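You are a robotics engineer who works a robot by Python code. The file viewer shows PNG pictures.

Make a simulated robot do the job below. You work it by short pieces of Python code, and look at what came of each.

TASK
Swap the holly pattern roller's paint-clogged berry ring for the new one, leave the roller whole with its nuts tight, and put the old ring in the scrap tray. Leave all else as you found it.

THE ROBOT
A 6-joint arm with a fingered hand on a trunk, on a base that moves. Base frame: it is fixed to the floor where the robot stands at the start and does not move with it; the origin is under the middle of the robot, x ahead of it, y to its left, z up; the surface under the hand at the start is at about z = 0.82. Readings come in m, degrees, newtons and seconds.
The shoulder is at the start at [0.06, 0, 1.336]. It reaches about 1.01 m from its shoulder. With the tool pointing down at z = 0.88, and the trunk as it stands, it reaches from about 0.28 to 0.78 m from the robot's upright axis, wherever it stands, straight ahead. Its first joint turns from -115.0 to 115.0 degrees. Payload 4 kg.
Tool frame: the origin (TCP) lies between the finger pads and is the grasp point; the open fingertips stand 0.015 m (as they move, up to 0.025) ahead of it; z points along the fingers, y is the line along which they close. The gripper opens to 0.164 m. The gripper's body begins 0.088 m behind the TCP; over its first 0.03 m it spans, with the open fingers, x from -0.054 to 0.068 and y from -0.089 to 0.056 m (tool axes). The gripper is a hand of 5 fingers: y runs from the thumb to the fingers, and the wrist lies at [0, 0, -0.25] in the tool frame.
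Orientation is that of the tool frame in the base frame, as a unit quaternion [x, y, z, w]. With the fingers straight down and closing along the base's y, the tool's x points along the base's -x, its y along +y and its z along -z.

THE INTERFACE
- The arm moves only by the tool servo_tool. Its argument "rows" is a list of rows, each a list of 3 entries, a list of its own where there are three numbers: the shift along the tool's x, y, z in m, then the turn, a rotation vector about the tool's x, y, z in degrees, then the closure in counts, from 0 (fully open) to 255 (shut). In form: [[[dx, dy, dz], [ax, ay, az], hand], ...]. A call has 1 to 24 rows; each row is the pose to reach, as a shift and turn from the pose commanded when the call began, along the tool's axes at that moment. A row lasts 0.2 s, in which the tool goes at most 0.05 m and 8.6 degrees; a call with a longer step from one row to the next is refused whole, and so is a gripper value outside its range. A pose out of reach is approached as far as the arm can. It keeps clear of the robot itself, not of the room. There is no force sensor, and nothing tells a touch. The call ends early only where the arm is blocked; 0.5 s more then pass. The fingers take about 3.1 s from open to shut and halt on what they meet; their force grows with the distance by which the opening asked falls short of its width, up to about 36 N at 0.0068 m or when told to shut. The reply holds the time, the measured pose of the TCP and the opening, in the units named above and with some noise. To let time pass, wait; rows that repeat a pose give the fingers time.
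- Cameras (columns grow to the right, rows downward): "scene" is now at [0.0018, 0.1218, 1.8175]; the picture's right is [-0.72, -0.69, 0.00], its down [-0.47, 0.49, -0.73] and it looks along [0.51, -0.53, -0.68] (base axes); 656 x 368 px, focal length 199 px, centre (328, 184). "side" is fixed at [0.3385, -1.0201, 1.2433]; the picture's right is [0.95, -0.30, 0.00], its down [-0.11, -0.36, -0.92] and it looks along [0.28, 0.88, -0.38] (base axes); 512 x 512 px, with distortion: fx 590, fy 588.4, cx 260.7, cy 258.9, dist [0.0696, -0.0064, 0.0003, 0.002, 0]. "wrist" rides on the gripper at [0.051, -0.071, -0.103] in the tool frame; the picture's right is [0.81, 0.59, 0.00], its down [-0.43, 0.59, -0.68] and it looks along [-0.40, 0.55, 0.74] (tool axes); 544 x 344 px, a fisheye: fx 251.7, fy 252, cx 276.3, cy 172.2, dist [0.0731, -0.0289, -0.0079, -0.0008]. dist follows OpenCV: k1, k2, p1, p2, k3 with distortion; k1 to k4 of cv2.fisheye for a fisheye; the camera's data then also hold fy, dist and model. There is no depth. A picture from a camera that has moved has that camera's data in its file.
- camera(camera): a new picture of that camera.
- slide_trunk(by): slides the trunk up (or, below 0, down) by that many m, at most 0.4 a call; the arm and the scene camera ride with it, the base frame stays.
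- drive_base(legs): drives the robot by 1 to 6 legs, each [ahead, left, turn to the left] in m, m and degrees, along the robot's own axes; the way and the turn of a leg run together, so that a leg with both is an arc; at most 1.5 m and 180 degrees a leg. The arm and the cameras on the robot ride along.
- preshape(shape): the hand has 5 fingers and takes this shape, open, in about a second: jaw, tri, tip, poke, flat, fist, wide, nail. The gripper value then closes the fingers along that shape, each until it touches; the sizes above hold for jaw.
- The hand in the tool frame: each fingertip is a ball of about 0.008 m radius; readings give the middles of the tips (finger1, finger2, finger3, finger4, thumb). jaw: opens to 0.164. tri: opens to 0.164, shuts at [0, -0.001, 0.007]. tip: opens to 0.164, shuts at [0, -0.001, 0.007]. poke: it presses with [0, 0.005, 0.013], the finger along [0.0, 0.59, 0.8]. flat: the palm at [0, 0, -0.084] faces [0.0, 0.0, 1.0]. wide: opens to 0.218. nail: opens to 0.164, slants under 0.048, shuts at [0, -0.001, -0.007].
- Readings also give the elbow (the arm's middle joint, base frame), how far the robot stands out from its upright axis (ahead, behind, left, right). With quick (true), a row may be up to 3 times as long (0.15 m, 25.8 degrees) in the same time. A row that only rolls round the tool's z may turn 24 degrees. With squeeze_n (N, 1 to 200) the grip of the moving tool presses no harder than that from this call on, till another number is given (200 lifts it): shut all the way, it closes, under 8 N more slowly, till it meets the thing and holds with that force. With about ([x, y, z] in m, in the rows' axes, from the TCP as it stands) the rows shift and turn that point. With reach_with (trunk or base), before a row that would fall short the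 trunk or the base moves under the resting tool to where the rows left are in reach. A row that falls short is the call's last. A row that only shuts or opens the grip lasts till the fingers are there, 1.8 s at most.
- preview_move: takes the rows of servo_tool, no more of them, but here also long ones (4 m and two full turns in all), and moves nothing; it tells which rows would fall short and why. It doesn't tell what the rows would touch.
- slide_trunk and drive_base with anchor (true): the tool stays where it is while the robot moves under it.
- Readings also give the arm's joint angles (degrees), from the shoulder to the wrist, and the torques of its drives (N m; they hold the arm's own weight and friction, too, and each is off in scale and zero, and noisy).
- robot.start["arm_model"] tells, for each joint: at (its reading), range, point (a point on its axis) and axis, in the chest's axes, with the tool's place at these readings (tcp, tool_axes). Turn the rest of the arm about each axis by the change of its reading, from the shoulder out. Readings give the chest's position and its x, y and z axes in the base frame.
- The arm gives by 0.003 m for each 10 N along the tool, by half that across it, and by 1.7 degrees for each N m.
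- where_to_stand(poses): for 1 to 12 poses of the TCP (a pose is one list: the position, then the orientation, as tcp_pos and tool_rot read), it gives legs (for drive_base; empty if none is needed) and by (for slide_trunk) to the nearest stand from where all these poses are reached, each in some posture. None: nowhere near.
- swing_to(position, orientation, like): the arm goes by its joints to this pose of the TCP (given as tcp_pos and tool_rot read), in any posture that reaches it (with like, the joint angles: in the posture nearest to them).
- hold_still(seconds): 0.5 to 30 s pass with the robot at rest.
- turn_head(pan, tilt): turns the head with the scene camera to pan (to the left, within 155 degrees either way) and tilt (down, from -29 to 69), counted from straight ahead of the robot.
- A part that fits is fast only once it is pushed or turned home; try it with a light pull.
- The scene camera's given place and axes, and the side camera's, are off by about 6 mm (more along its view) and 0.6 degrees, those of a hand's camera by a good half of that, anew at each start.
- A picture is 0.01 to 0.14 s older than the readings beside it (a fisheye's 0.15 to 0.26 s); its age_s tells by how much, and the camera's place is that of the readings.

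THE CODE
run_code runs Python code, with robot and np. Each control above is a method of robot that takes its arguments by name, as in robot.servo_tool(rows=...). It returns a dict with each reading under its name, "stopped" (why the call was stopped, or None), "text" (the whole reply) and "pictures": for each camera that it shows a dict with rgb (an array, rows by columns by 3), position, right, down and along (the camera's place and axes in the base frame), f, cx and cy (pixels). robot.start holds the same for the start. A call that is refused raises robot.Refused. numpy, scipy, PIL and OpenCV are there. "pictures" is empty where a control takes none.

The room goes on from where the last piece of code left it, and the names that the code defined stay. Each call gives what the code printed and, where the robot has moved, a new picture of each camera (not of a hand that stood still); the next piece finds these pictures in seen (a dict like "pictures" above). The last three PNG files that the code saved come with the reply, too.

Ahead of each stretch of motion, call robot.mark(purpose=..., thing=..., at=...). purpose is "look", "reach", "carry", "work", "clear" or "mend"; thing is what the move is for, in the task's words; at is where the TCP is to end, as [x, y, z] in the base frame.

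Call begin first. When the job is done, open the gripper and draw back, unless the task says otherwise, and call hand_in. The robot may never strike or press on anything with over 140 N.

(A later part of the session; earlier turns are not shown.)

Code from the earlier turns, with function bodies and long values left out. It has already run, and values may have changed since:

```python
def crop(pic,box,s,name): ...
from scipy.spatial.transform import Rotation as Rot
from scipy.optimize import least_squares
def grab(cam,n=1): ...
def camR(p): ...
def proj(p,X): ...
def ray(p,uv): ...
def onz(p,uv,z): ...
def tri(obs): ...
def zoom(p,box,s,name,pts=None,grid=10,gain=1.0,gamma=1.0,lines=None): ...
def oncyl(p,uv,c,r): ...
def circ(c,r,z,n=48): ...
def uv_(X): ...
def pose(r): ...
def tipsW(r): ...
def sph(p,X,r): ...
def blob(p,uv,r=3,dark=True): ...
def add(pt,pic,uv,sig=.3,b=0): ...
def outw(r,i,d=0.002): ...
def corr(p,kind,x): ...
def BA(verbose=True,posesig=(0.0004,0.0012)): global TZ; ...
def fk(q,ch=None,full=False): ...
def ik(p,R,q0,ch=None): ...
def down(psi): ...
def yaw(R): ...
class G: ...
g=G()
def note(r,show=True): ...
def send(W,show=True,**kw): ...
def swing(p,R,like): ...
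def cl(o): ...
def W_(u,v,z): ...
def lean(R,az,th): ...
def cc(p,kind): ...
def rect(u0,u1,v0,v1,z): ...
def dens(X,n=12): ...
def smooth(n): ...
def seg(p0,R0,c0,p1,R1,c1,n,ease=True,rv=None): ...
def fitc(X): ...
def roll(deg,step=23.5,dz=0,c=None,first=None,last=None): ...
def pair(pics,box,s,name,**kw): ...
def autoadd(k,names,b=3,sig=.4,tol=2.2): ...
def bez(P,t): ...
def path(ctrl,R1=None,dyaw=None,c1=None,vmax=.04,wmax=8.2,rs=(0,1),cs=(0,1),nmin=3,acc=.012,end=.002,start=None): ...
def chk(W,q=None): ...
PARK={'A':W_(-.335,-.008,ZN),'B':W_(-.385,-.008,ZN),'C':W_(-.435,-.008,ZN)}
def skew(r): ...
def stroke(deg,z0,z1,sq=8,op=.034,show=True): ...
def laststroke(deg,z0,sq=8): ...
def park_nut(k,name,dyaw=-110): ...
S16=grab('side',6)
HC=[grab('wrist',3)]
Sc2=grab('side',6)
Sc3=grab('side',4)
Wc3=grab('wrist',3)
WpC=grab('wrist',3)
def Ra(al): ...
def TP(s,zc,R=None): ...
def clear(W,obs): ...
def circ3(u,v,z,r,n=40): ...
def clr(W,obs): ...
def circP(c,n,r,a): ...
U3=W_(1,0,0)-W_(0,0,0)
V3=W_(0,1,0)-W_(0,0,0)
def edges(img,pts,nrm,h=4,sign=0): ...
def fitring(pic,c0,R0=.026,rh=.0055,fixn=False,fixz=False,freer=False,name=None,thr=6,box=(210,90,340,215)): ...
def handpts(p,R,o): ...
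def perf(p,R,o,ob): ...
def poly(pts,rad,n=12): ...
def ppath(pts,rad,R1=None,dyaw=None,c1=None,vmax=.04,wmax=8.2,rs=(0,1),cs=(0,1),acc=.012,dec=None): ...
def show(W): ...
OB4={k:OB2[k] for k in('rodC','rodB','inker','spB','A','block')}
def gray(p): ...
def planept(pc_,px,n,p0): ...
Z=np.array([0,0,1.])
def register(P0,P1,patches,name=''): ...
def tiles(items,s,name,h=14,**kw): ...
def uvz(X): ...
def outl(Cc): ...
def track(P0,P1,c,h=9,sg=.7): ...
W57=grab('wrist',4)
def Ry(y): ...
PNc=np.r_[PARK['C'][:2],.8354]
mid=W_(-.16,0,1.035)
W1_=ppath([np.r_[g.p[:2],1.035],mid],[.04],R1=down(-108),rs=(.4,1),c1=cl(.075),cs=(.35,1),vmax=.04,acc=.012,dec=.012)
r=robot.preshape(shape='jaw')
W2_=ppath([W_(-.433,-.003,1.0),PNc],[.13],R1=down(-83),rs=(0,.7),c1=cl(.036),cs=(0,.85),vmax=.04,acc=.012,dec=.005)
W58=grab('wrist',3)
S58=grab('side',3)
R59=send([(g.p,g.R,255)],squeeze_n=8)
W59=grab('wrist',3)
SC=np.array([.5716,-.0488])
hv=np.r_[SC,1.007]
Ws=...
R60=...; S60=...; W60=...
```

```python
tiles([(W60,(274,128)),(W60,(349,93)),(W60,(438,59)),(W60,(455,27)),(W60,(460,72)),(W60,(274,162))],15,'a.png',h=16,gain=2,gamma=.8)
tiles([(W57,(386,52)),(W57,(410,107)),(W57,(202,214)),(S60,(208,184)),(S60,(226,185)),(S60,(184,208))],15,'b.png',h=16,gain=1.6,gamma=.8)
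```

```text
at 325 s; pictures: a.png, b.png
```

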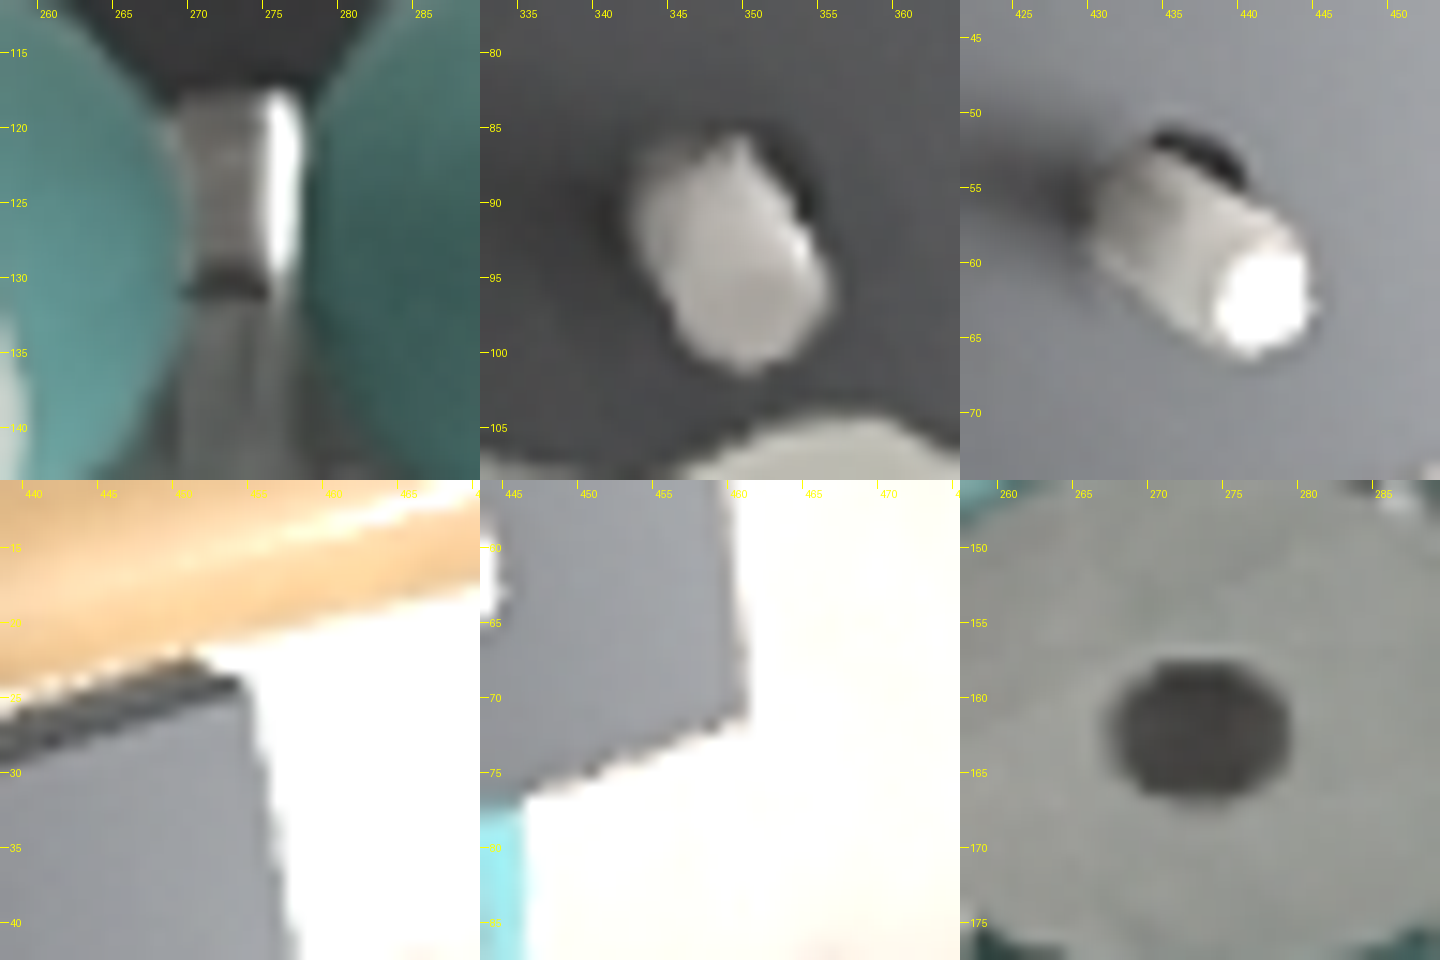

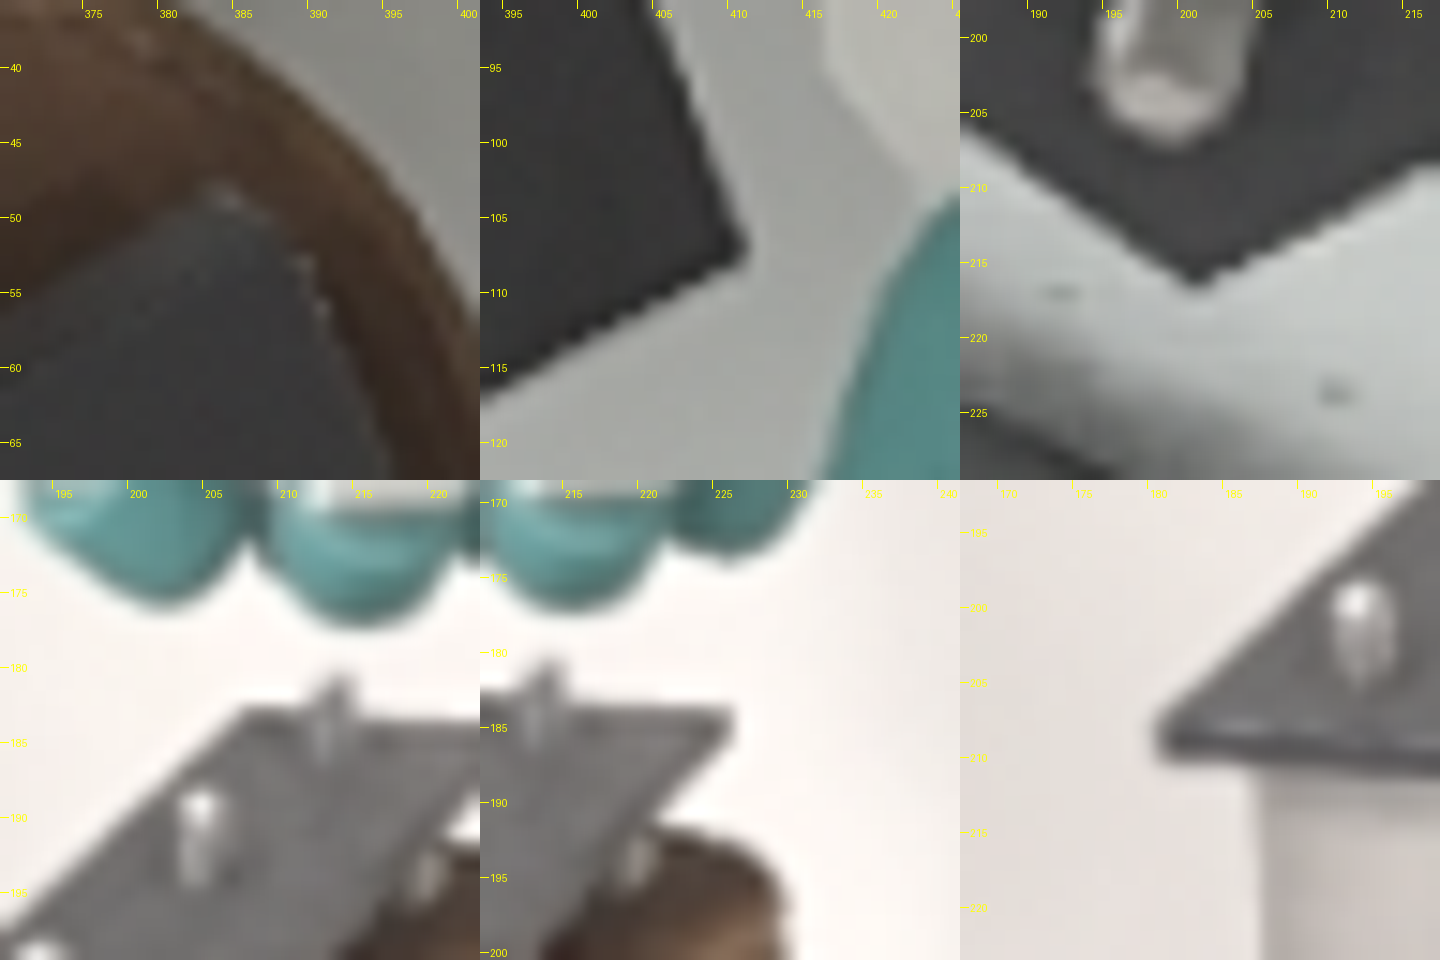

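```python
ST={'A':W_(-.1118,.0003,.9767),'B':W_(-.0518,0,.9767),'C':W_(0,-.0002,.9767)}
def pnp(P_,obs,prior=(.0012,.003)):
    c1=cc(P_,'wrist')
    def cam(x):
        q=dict(c1);q['position']=np.array(c1['position'])+x[:3]
        q['right'],q['down'],q['along']=Rot.from_rotvec(x[3:6]).apply(camR(c1));return q
    res=lambda x:np.concatenate([(proj(cam(x),X)[0]-q)/.3 for X,q in obs]+[x[:3]/prior[0],x[3:]/prior[1]])
    r=least_squares(res,np.zeros(6),x_scale=1e-3)
    print('pnp shift',np.round(r.x[:3]*1000,1),'rot',np.round(np.degrees(r.x[3:]),2),'res',np.round(r.fun[:-6]*.3,1));return cam(r.x)
# camera -> tool, from many readings
def camtool(P_,r):
    p,R=pose(r);c=cc(P_,'wrist');return R.inv().apply(np.array(c['position'])-p),(R.inv()*Rot.from_matrix(camR(c).T))
raw=W60;Rraw=Rot.from_matrix(camR(raw).T)
ct=[camtool(globals()['W%d'%i],globals()['R%d'%i]) for i in(39,40,41,42,43,44,45,46,47,48,49,50,51,52,53,54,55,56,57,58,59,60)]
CT=np.mean([c[0] for c in ct],0);CRt=Rot.concatenate([c[1] for c in ct]).mean()
print(CT,np.std([c[0] for c in ct],0))
def tcp_of(c):
    Rt=Rot.from_matrix(camR(c).T)*CRt.inv();return np.array(c['position'])-Rt.apply(CT),Rt
def nearbase(k,c,r=.003):
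    d=np.array(c['position'])-ST[k];d[2]=0;d/=np.linalg.norm(d);return np.r_[(ST[k]+d*r)[:2],.968]
c0=cc(W60,'wrist')
C60=pnp(W60,[(ST['B'],(351.0,96.7)),(ST['A'],(441.5,62.4)),(nearbase('C',c0),(273.3,117.7))])
pt,Rt=tcp_of(C60);print('tcp',uvz(pt),'cmd',uvz(g.p),'read',uvz(pose(R60)[0]))
for dz in(0,.001,.002,.003): print(dz,uvz(onz(C60,(273.55,162.3),pt[2]-dz)))
print('raw stud C',uvz(onz(c0,(273.3,117.7),.968)),uvz(nearbase('C',c0)))
Sc=cc(S60,'side');print(proj(Sc,pt),proj(Sc,ST['C']))
print([type(h) for h in HC], [len(h) if isinstance(h,tuple) else None for h in HC])
```

```text
[ 0.0514 -0.0699 -0.1023] [0.001  0.0008 0.0007]
pnp shift [-0.8  0.4  0.1] rot [ 0.23 -0.05  0.29] res [ 0.2 -0.2 -0.2 -0.2  0.   0.5]
tcp [  -1.2   -0.5 1008. ] cmd [   0.6    0.3 1007. ] read [  -0.8    0.3 1006.3]
0 [  -0.2   -0.7 1008. ]
0.001 [   0.2   -1.5 1007. ]
0.002 [   0.6   -2.3 1006. ]
0.003 [   1.   -3. 1005.]
raw stud C [ -1.8   4.2 968. ] [ -1.4   2.4 968. ]
[[212.7203 163.3282]] [[213.6758 180.9828]]
[<class 'dict'>, <class 'dict'>, <class 'dict'>, <class 'dict'>, <class 'dict'>] [None, None, None, None, None]
at 325 s; pictures: none, as the robot has not moved
```

```python
for i,h in enumerate(HC+[Wc3]):
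    c=cc(h,'wrist');p_,R_=tcp_of(c);print(i,uvz(p_),round(yaw(R_),1),np.round(blob(h,(273,164),7),1),np.round(proj(c,[ST['B'],ST['A']]),1).tolist())
items=[]
for h in (HC[2],HC[3],Wc3):
    c=cc(h,'wrist');q=proj(c,[ST['B'],ST['A']]);items.append((h,q))
tiles([(h,q[0]) for h,q in items]+[(h,q[1]) for h,q in items],15,'a.png',h=14,gain=1.8,gamma=.8)
pair([Sc2,Sc3,S60],(185,140,245,205),8,'b.png',gain=1.3)
```

```text
0 [ -1.1   2.  986.9] 67.3 [273.7 161.8] [[361.3, 115.5], [460.3, 74.2]]
1 [ -0.9   1.8 986.6] 67.1 [273.8 162. ] [[361.7, 114.9], [460.7, 73.2]]
2 [ -1.8   1.1 986.4] 67.3 [273.1 162.6] [[359.9, 115.1], [459.6, 73.5]]
3 [ -0.9   0.9 987.1] 67.1 [274.1 164.4] [[360.9, 113.3], [460.1, 71.6]]
4 [ -1.7   2.3 989.3] 67.0 [272.2 164.3] [[359.1, 113.5], [456.9, 72.1]]
5 [ -1.5   1.2 997.8] 67.0 [272.3 164.3] [[354.7, 104.3], [448.6, 64.3]]
at 325 s; pictures: a.png, b.png
```

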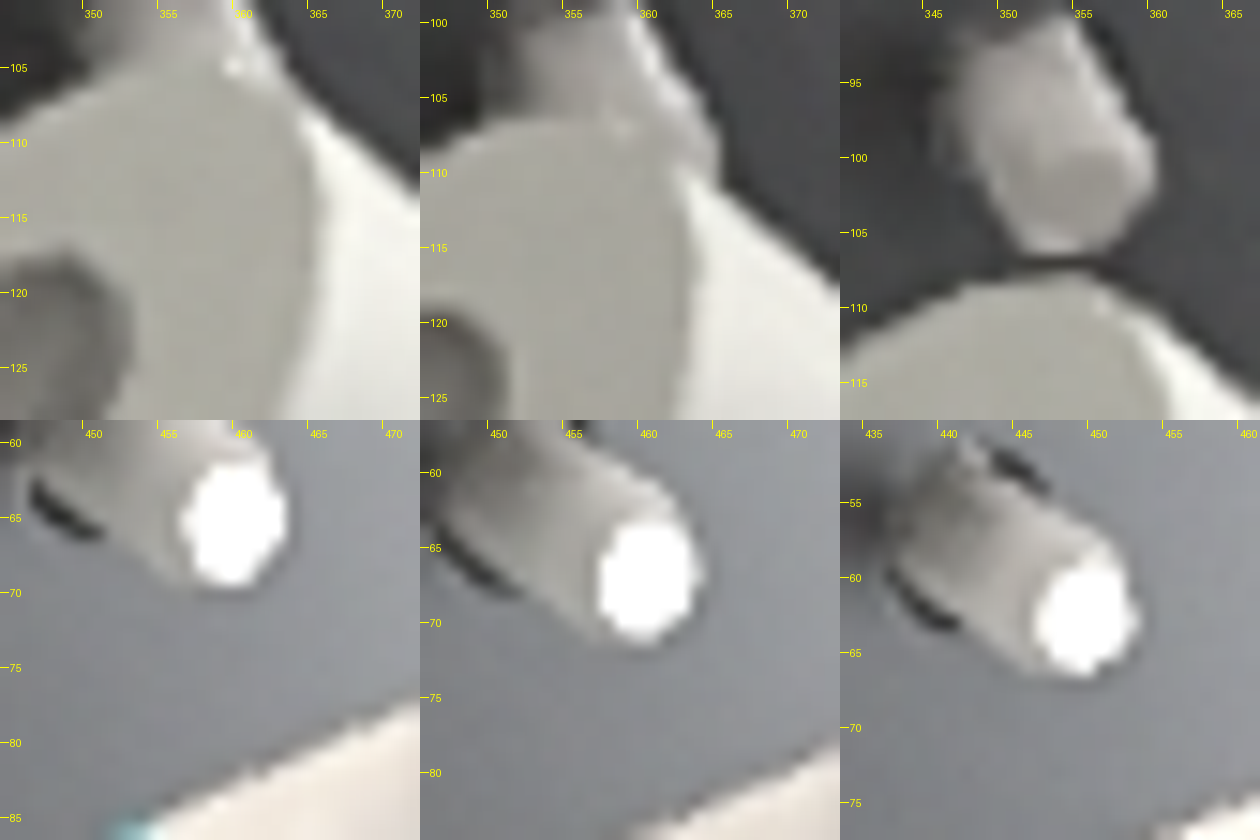

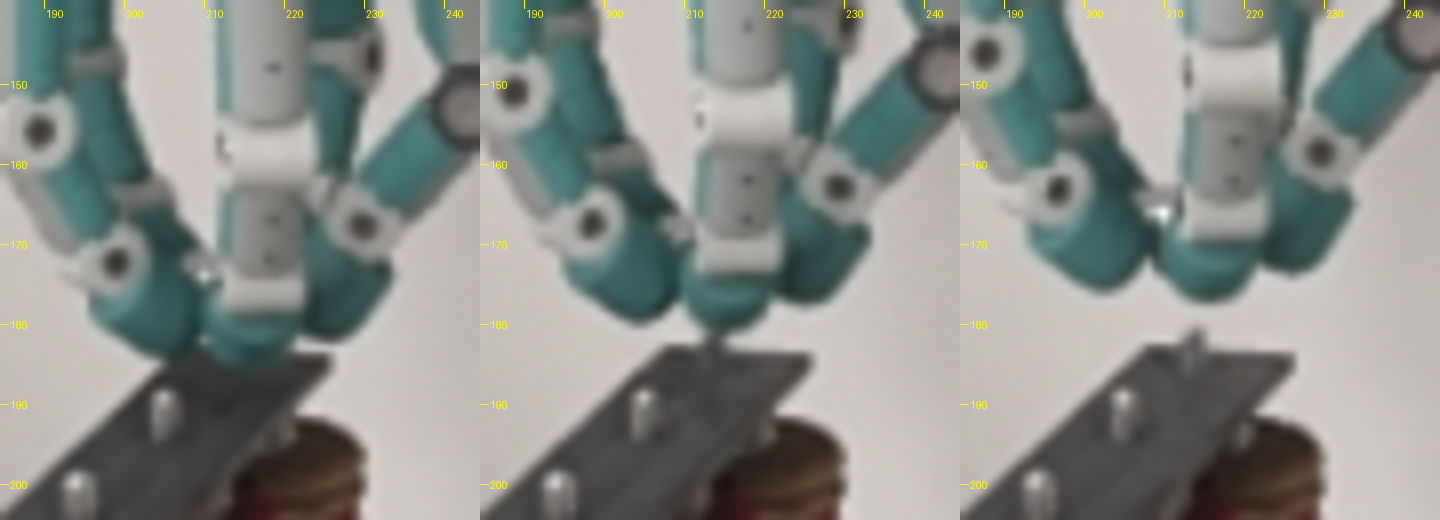

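```python
p1=g.p+V3*.0012-U3*.0002;p1[2]=.9945
R61=send(seg(g.p,g.R,g.c,p1,g.R,g.c,4)+[(p1,g.R,g.c)],squeeze_n=8)
W61=grab('wrist',6);S61=grab('side',8);print(skew(R61),blob(W61,(273,162),7))
c0=cc(W61,'wrist');q=proj(c0,[ST['B'],ST['A']]);print(q)
for nm,S_,a,b in(('Sc2',Sc2,(198.9,172.3),(229.7,167.6)),('Sc3',Sc3,(198.4,167.4),(229.3,162.8)),('S60',S60,(196.7,163.2),(229.4,158.5)),('S61',S61,(197.5,170.5),(230,165.8))):
    a=np.array(blob(S_,a,2));b=np.array(blob(S_,b,2));m=(a+b)/2;print(nm,np.round(a,2),np.round(b,2),'col at row 170: %.2f'%(m[0]+.05*(170-m[1])))
tiles([(W61,q[0]),(W61,q[1]),(W61,(274,135))],15,'a.png',h=16,gain=1.8,gamma=.8)
pair([Sc2,S61],(185,140,245,205),10,'b.png',gain=1.3)
```

```text
t 326.6 stop None tcp [ 0.5725 -0.0495  0.9942] err mm [-0.   0.1 -0.3] rot err [ 0.   0.2 -0. ] yaw 69.0 open 0.0217
  q [5.6, 42.7, 0.0, 105.6, 0.0, 31.8, -164.6] tq [0.72, -20.88, 1.41, -8.58, 0.16, -0.11, -0.31] chest z 1.3367
  tips [[16.7, -6.3, 5.3], [11.3, 15.6, 5.8], [-11.1, 15.5, 6.4], [-17.3, -6.2, 6.8], [0.2, -18.0, 6.5]]
[-3.  0. -0.  2.  1.] (np.float64(273.5609894348999), np.float64(162.27368981530213))
[[358.4504 111.6633]
 [453.9812  74.8264]]
Sc2 [199.1  172.33] [229.92 167.83] col at row 170: 214.51
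Sc3 [198.61 167.54] [229.41 162.99] col at row 170: 214.24
S60 [196.86 163.32] [229.6  158.62] col at row 170: 213.68
S61 [198.03 170.69] [230.61 165.91] col at row 170: 214.41
at 327 s; pictures: scene, wrist, side, a.png, b.png
```

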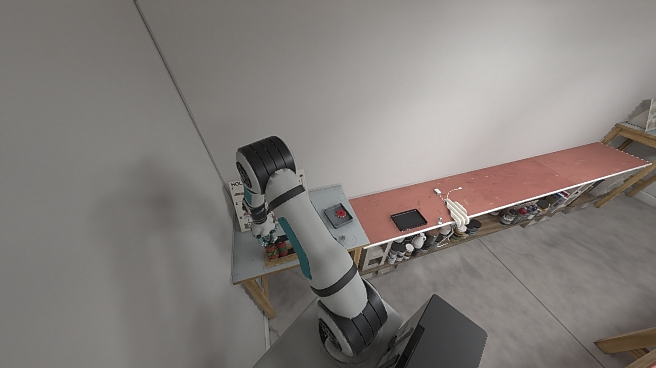

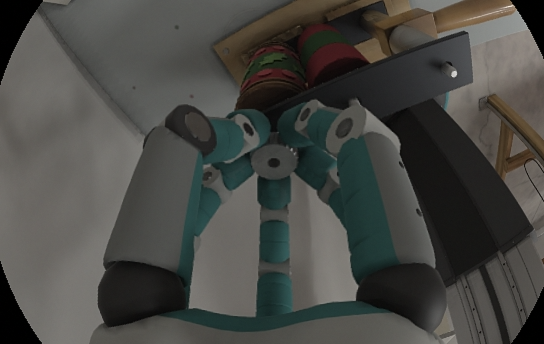

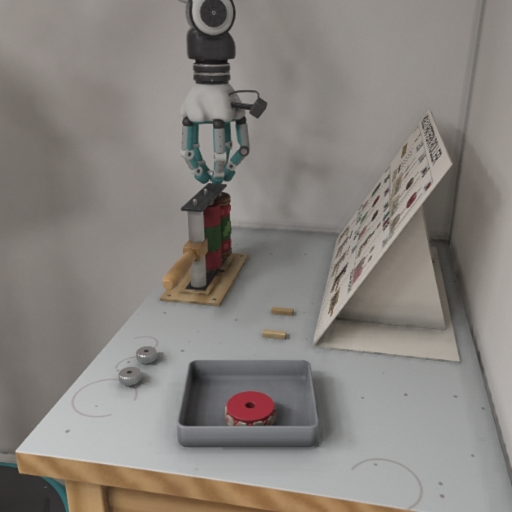

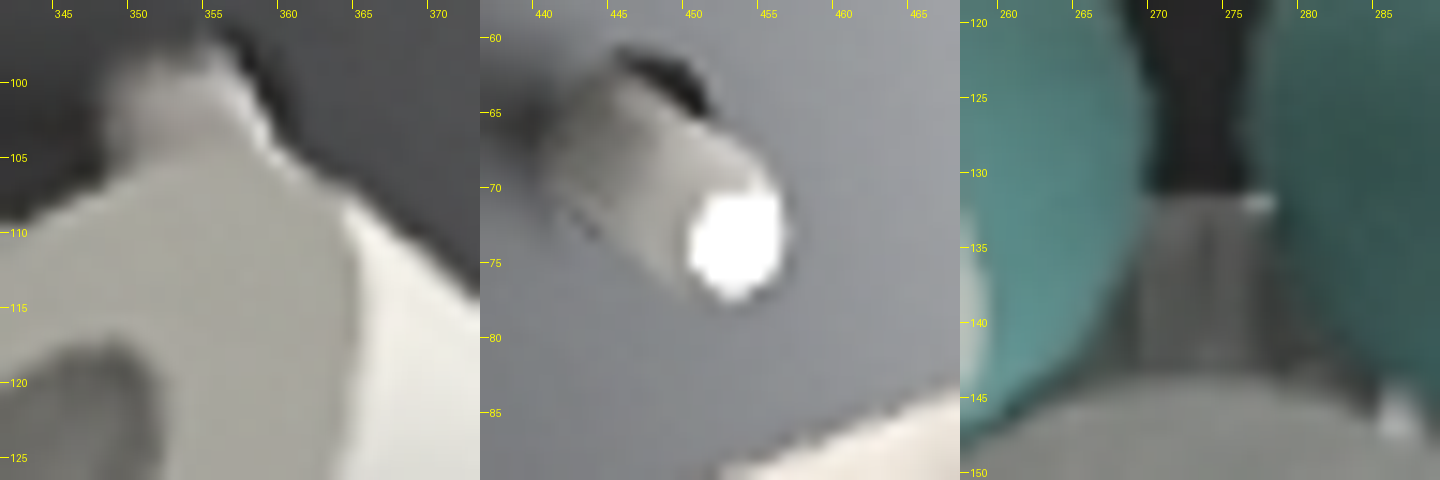

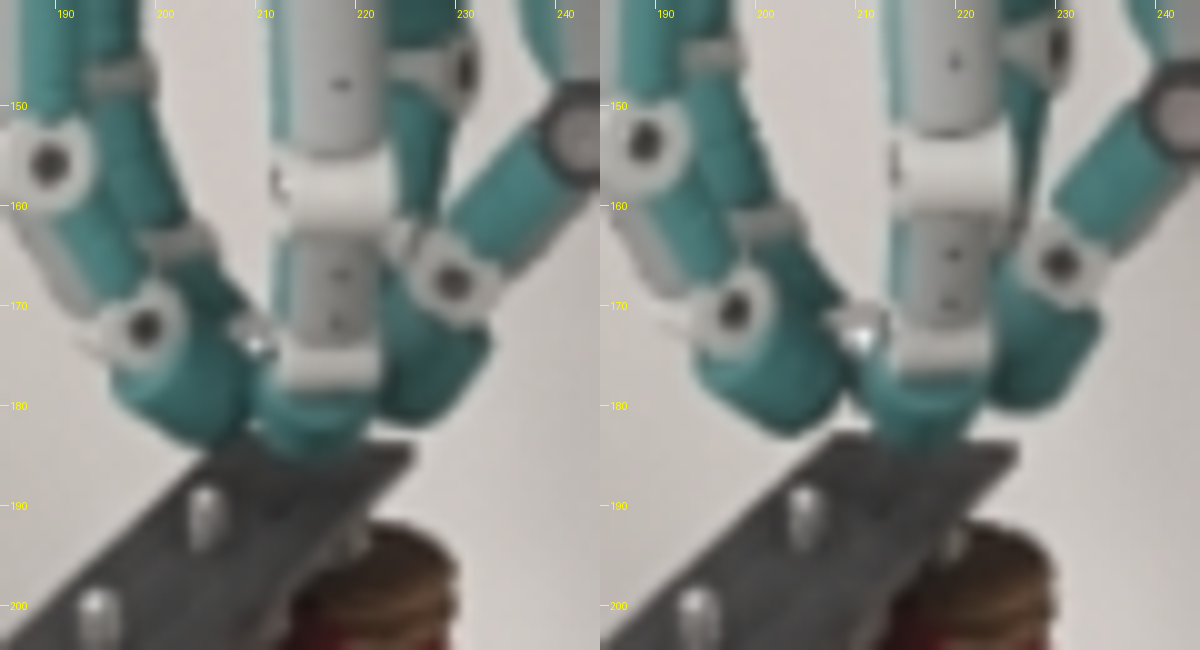

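```python
q=dict(C60);q['position']=np.array(C60['position'])+(p1-hv);print('pred A',proj(q,ST['A']),'seen (453.6,73.6)')
for nm,d in(('u',U3),('v',V3),('z',Z)):
    q2=dict(q);q2['position']=q['position']+d*.001;print(nm,proj(q2,ST['A'])-proj(q,ST['A']))
R62=send([(np.r_[p1[:2],z],g.R,255) for z in(.9932,.9917,.9902,.989,.989)],squeeze_n=8)
W62=grab('wrist',4);S62=grab('side',6);print(skew(R62),blob(W62,(273,162),7))
pair([HC[3],W61,W62],(225,100,325,200),5,'a.png',gain=1.6)
pair([Sc2,S62],(185,140,245,205),10,'b.png',gain=1.3)
```

```text
pred A [[452.3208  72.2274]] seen (453.6,73.6)
u [[ 1.4222 -0.5037]]
v [[0.1574 1.5451]]
z [[-0.9281 -0.7001]]
t 327.7 stop None tcp [ 0.5727 -0.0495  0.9884] err mm [ 0.2  0.1 -0.6] rot err [ 0.   0.2 -0. ] yaw 69.0 open 0.0216
  q [5.6, 43.5, 0.0, 105.3, 0.0, 31.3, -164.6] tq [0.44, -22.06, 1.9, -9.34, 0.09, -0.23, -0.31] chest z 1.3367
  tips [[16.7, -6.3, 5.3], [11.3, 15.6, 5.8], [-11.1, 15.5, 6.4], [-16.9, -5.1, 6.4], [0.2, -18.0, 6.5]]
[-3.  0. -0. -1.  1.] (np.float64(273.87356109799293), np.float64(162.5536083234947))
at 328 s; pictures: scene, wrist, side, a.png, b.png
```

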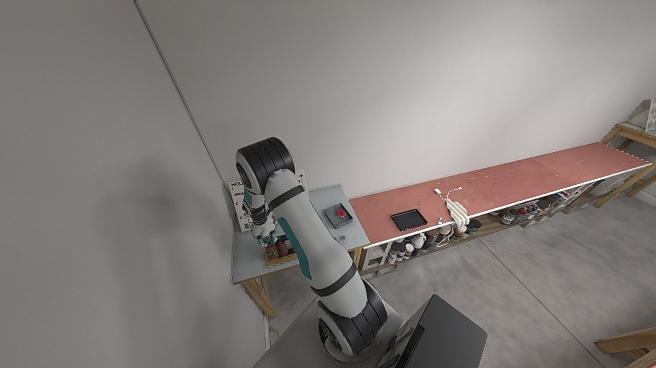

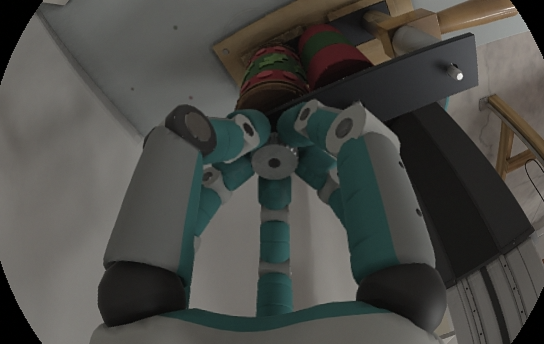

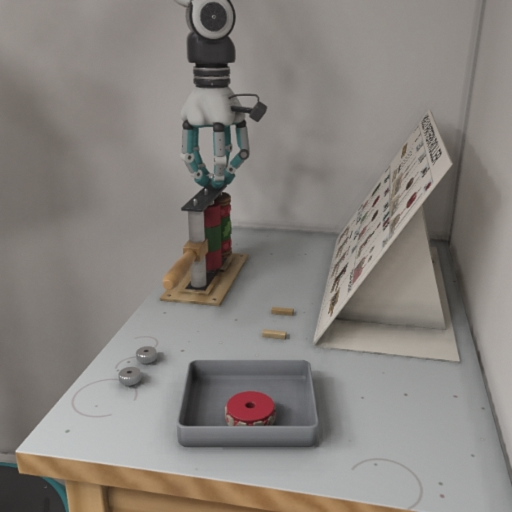

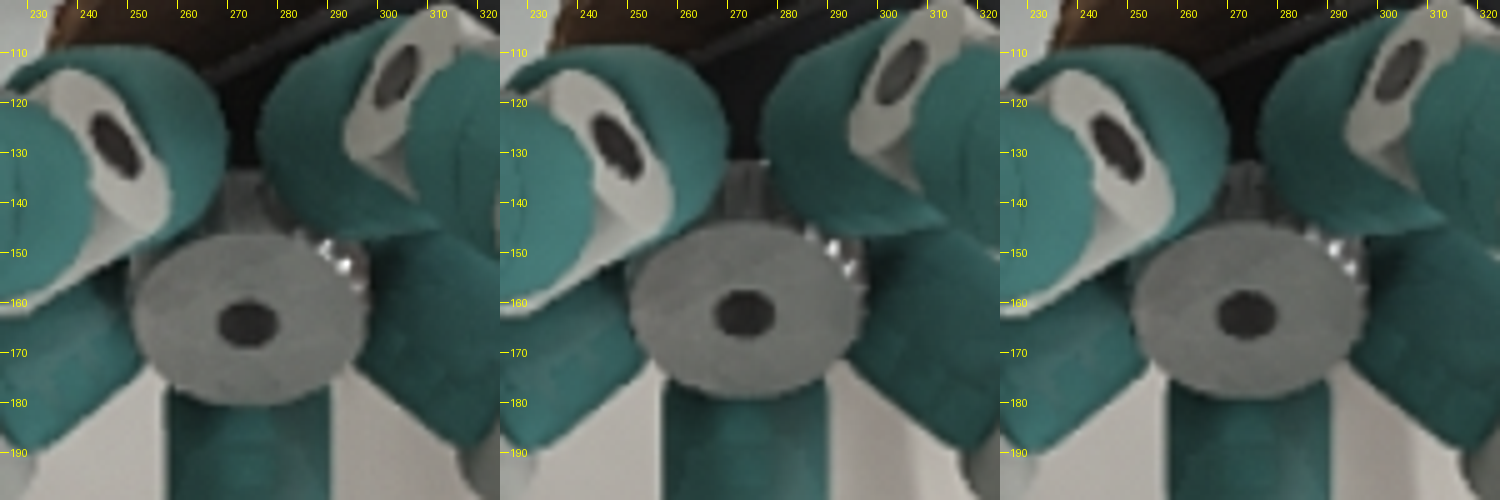

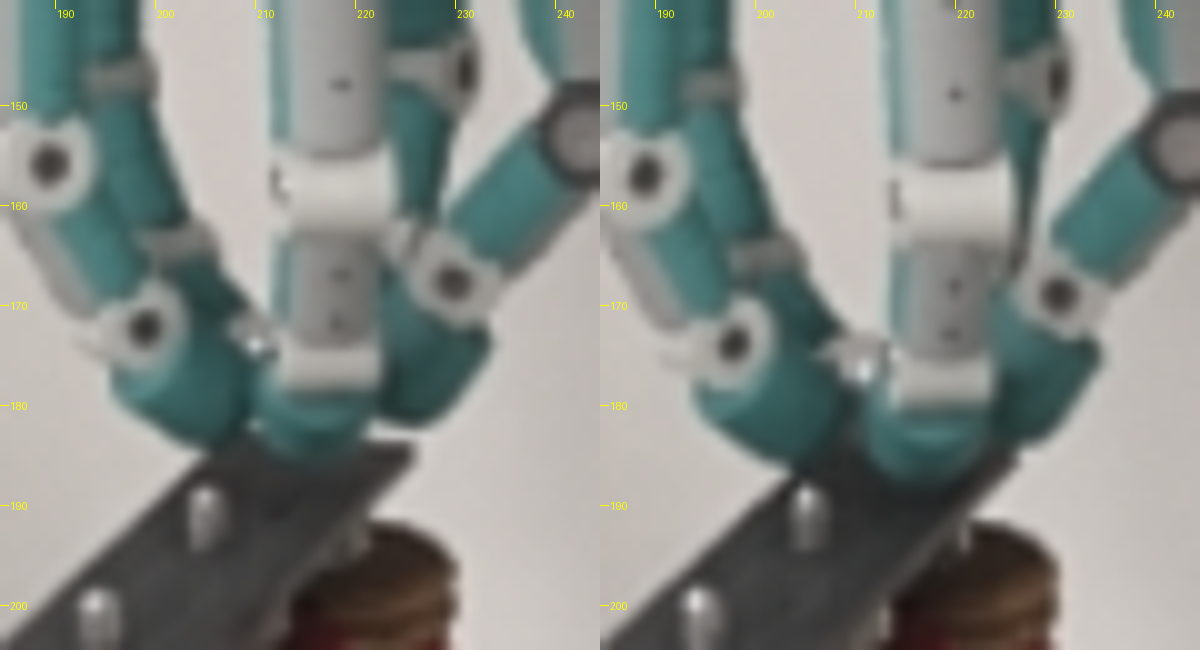

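```python
def rollto(deg,p_end,c,step=23.5,first=None,last=None):
    w=roll(deg,step=step,c=c,first=first,last=last);p0=g.p.copy();y=np.unwrap([0]+[np.radians(yaw(x[1])-yaw(g.R)) for x in w])[1:];f=y/y[-1]
    return [(p0+(np.array(p_end)-p0)*a,x[1],x[2]) for a,x in zip(f,w)]
XC=np.array([.5720,-.0492])
robot.mark(purpose='work',thing='nut of the pattern rod',at=[float(XC[0]),float(XC[1]),.986])
w=rollto(-328,np.r_[XC,.9872],255,first=10,last=3)
R63=send(w,squeeze_n=8)
W63=grab('wrist',4);S63=grab('side',6);print(skew(R63),blob(W63,(273,163),7))
pair([W62,W63],(205,80,345,220),5,'a.png',gain=1.6)
pair([S62,S63],(175,145,245,215),10,'b.png',gain=1.3)
```

```text
t 331.4 stop None tcp [ 0.5721 -0.048   0.9884] err mm [0.1 1.2 1.2] rot err [-0.   0.3 -0.1] yaw 100.9 open 0.0216
  q [5.5, 43.7, 0.0, 105.2, 0.0, 31.3, 163.5] tq [1.24, -18.93, 1.48, -8.17, 0.08, -0.09, -0.23] chest z 1.3367
  tips [[16.7, -6.3, 5.3], [11.3, 15.6, 5.8], [-11.1, 15.5, 6.4], [-17.3, -6.1, 6.3], [0.2, -18.0, 6.5]]
[-3.  0. -0.  1.  1.] (np.float64(273.13002698467966), np.float64(162.70073119777157))
at 331 s; pictures: scene, wrist, side, a.png, b.png
```

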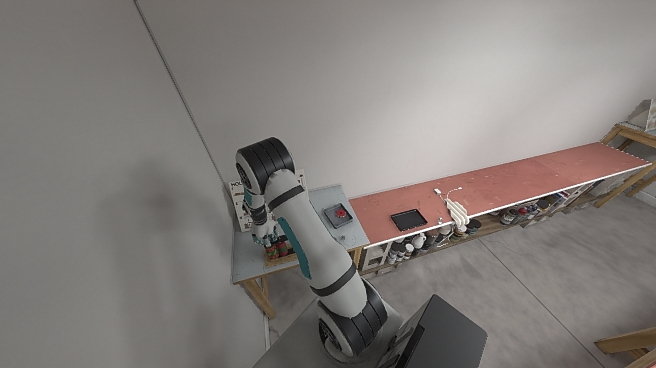

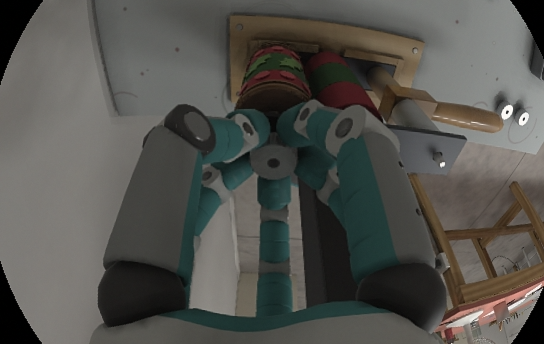

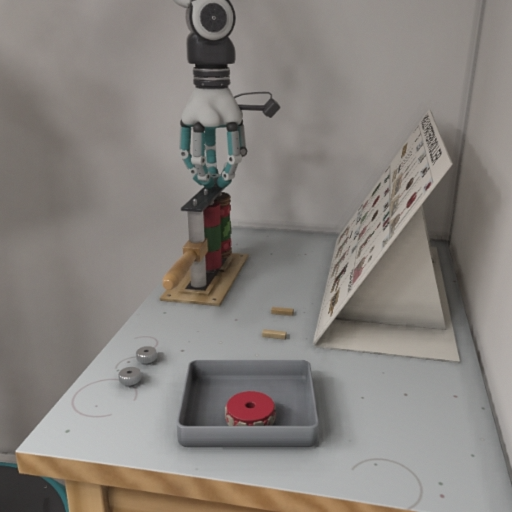

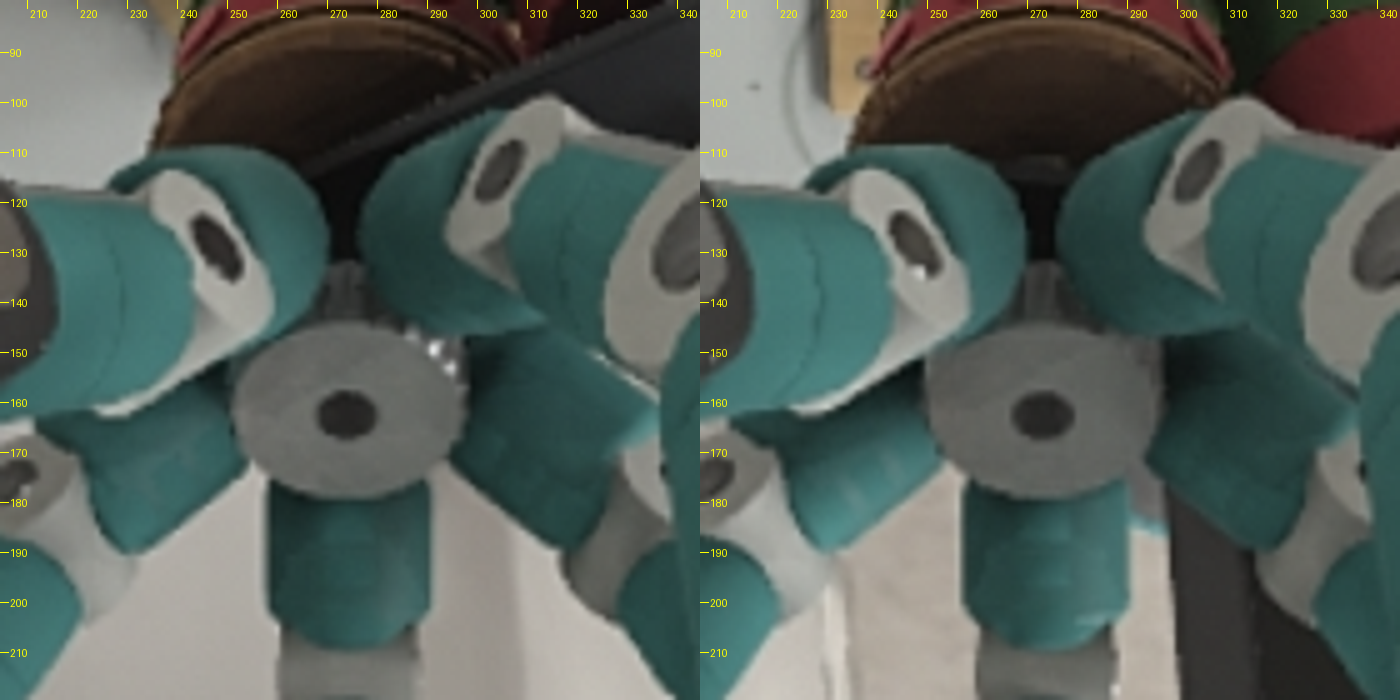

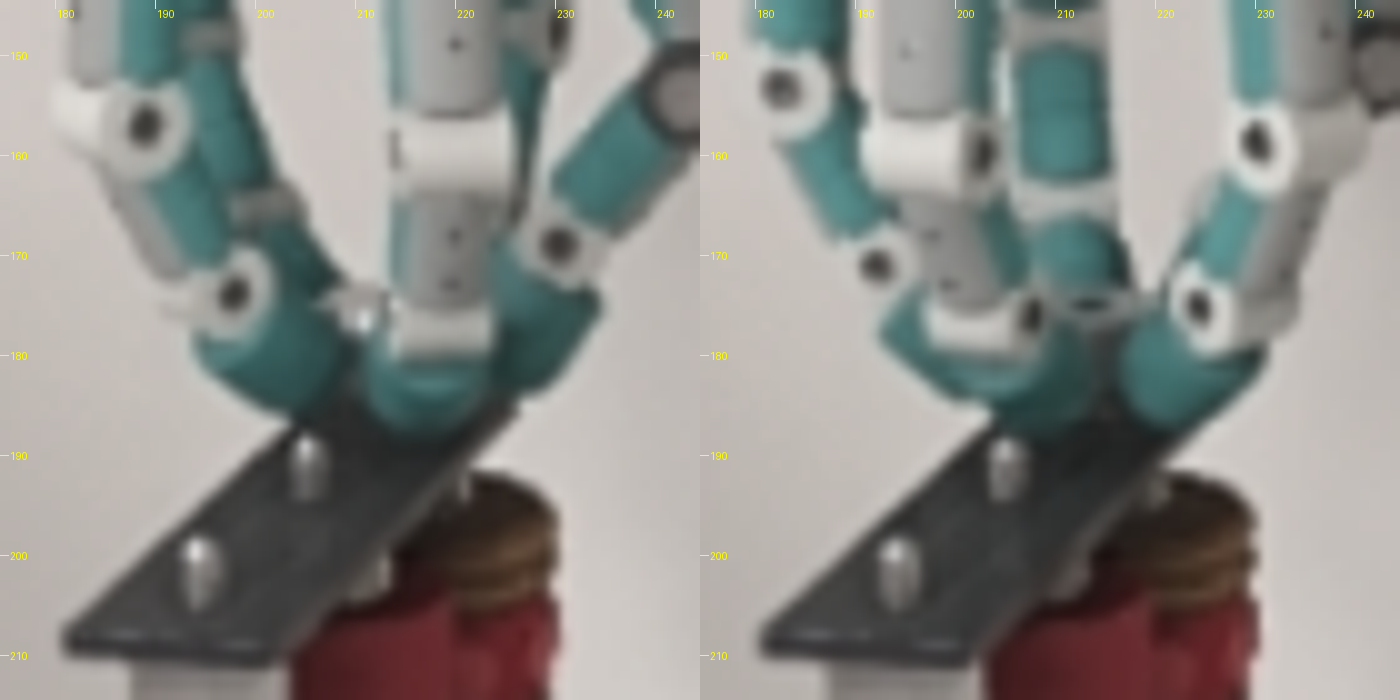

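```python
def nutz(S_,k,guess):
    q=blob(S_,guess,2);o,d=ray(cc(S_,'side'),q);t=((ST[k]-o)[:2]@d[:2])/(d[:2]@d[:2]);return np.round(q,2),round((o+d*t)[2],4)
print(nutz(S63,'C',(213.4,174.9)))
def cw_stroke(z0,z1,deg=328,sq=8,op=.034,xy=None):
    xy=g.p[:2] if xy is None else xy
    send([(g.p,g.R,cl(op))]+rollto(deg,np.r_[xy,z0],cl(op)),show=False)
    r=send([(g.p,g.R,255)]+rollto(-deg,np.r_[xy,z1],255,last=3),squeeze_n=sq);print('skew',skew(r));return r
HS=[S63];HWc=[W63]
for z0,z1 in((.9876,.9866),(.9868,.9859)):
    r=cw_stroke(z0,z1)
    HS.append(grab('side',6));HWc.append(grab('wrist',3));print(nutz(HS[-1],'C',(213.4,175.5)),np.round(blob(HWc[-1],(273,163),7),1))
    if np.abs(skew(r)).max()>8: break
pair(HS,(190,155,240,205),9,'a.png',gain=1.3)
pair(HWc,(225,100,325,200),5,'b.png',gain=1.6)
```

```text
(array([213.35, 175.18]), np.float64(0.987))
t 340.0 stop None tcp [ 0.5718 -0.0491  0.9868] err mm [-0.2  0.1  0.2] rot err [ 0.2  0.  -0.3] yaw 100.7 open 0.0189
  q [5.7, 43.7, 0.0, 105.4, 0.5, 30.8, 163.1] tq [1.06, -20.53, 2.08, -8.87, 0.13, -0.18, -0.35] chest z 1.3367
  tips [[16.9, -4.5, 6.4], [11.0, 15.1, 6.8], [-10.9, 15.4, 7.5], [-18.0, -5.9, 6.3], [-0.3, -17.6, 6.9]]
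skew [ 3. -0. -1.  0. -1.]
(array([214.71, 180.65]), np.float64(0.9773)) [273.  163.7]
t 349.2 stop None tcp [ 0.5718 -0.0496  0.9853] err mm [-0.2 -0.4 -0.6] rot err [-0.2 -0.  -0. ] yaw 101.0 open 0.0225
  q [5.5, 43.8, 0.0, 105.4, -0.3, 30.7, 163.7] tq [0.65, -20.66, 2.34, -8.6, 0.11, -0.18, -0.36] chest z 1.3367
  tips [[15.6, -6.2, 6.1], [10.9, 14.3, 7.0], [-12.0, 15.0, 6.3], [-17.9, -6.0, 6.3], [-0.2, -18.1, 6.0]]
skew [-4. -1.  3.  1. -1.]
(array([215.76, 173.58]), np.float64(0.9897)) [272.4 164. ]
at 349 s; pictures: scene, wrist, side, a.png, b.png
```

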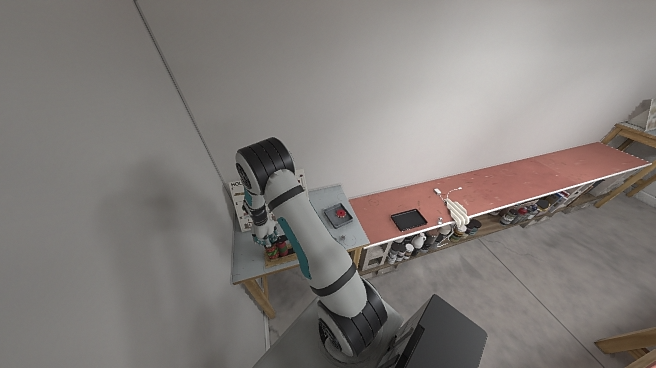

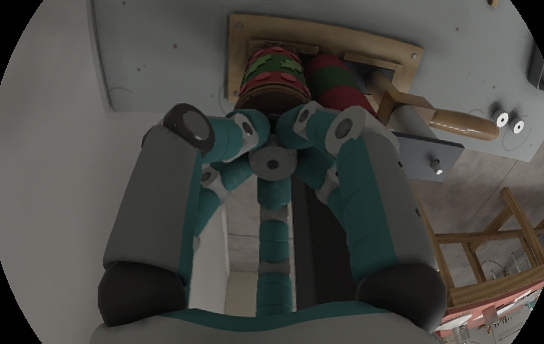

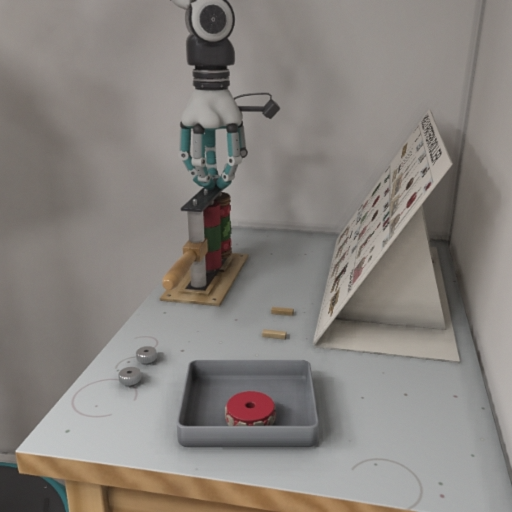

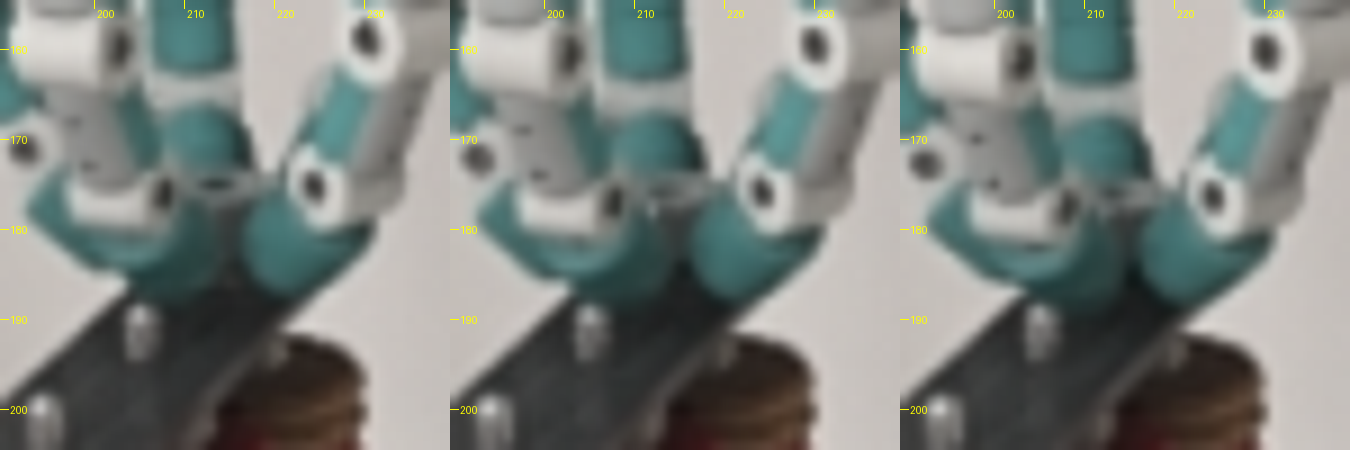

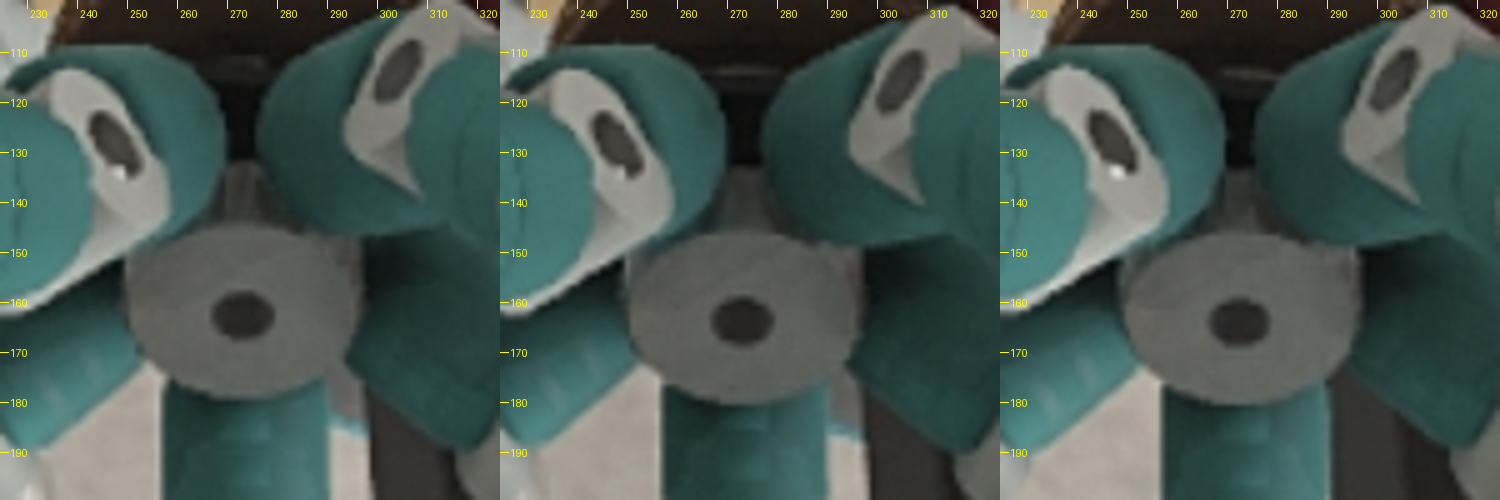

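```python
tiles([(S16,(213,177)),(HS[0],(213,177)),(HS[2],(213,177))],26,'a.png',h=9,gain=1.6)
for nm,S_ in(('tight',S16),('s1',HS[0]),('s2',HS[1]),('s3',HS[2])):
    a=S_['avg'];col=a[170:183,212:216].mean(1);print(nm,np.round(col.mean(1)).astype(int).tolist())
```

```text
tight [110, 112, 126, 142, 153, 137, 95, 86, 109, 145, 124, 94, 83]
s1 [72, 69, 68, 73, 76, 55, 77, 72, 57, 51, 49, 47, 46]
s2 [68, 68, 65, 67, 80, 76, 68, 79, 67, 52, 49, 48, 46]
s3 [66, 69, 66, 66, 70, 74, 67, 78, 70, 53, 48, 47, 46]
at 349 s; pictures: a.png
```

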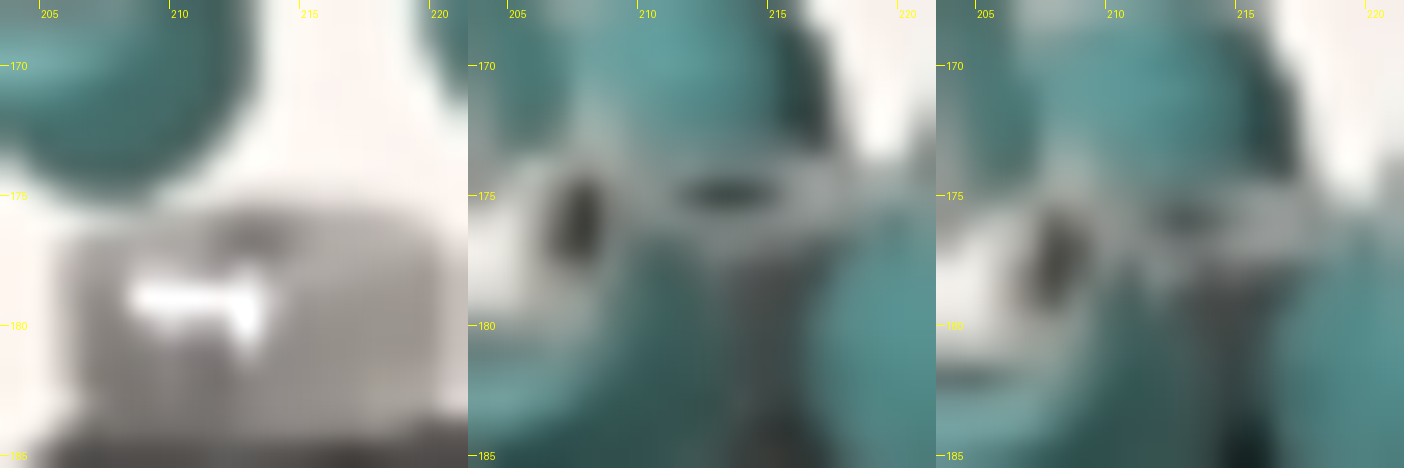

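```python
r=cw_stroke(.9862,.9857)
HS.append(grab('side',6));HWc.append(grab('wrist',3));print(np.round(blob(HWc[-1],(273,163),7),1))
tiles([(S16,(213,177)),(HS[2],(213,177)),(HS[3],(213,177))],26,'a.png',h=9,gain=1.6)
pair(HWc[-2:],(205,80,345,220),5,'b.png',gain=1.6)
```

```text
t 357.9 stop None tcp [ 0.5727 -0.0496  0.9855] err mm [ 0.7 -0.4 -0.2] rot err [-0.1  0.2 -0.1] yaw 100.9 open 0.0208
  q [5.6, 44.0, 0.0, 105.1, -0.1, 31.2, 163.5] tq [0.98, -20.84, 1.79, -9.37, 0.25, -0.35, -0.28] chest z 1.3367
  tips [[16.9, -4.2, 5.2], [10.9, 13.6, 6.8], [-11.3, 15.7, 6.7], [-18.0, -5.2, 7.5], [0.0, -18.2, 6.3]]
skew [ 4. -3. -0. -2.  0.]
[273.  162.9]
at 358 s; pictures: scene, wrist, side, a.png, b.png
```

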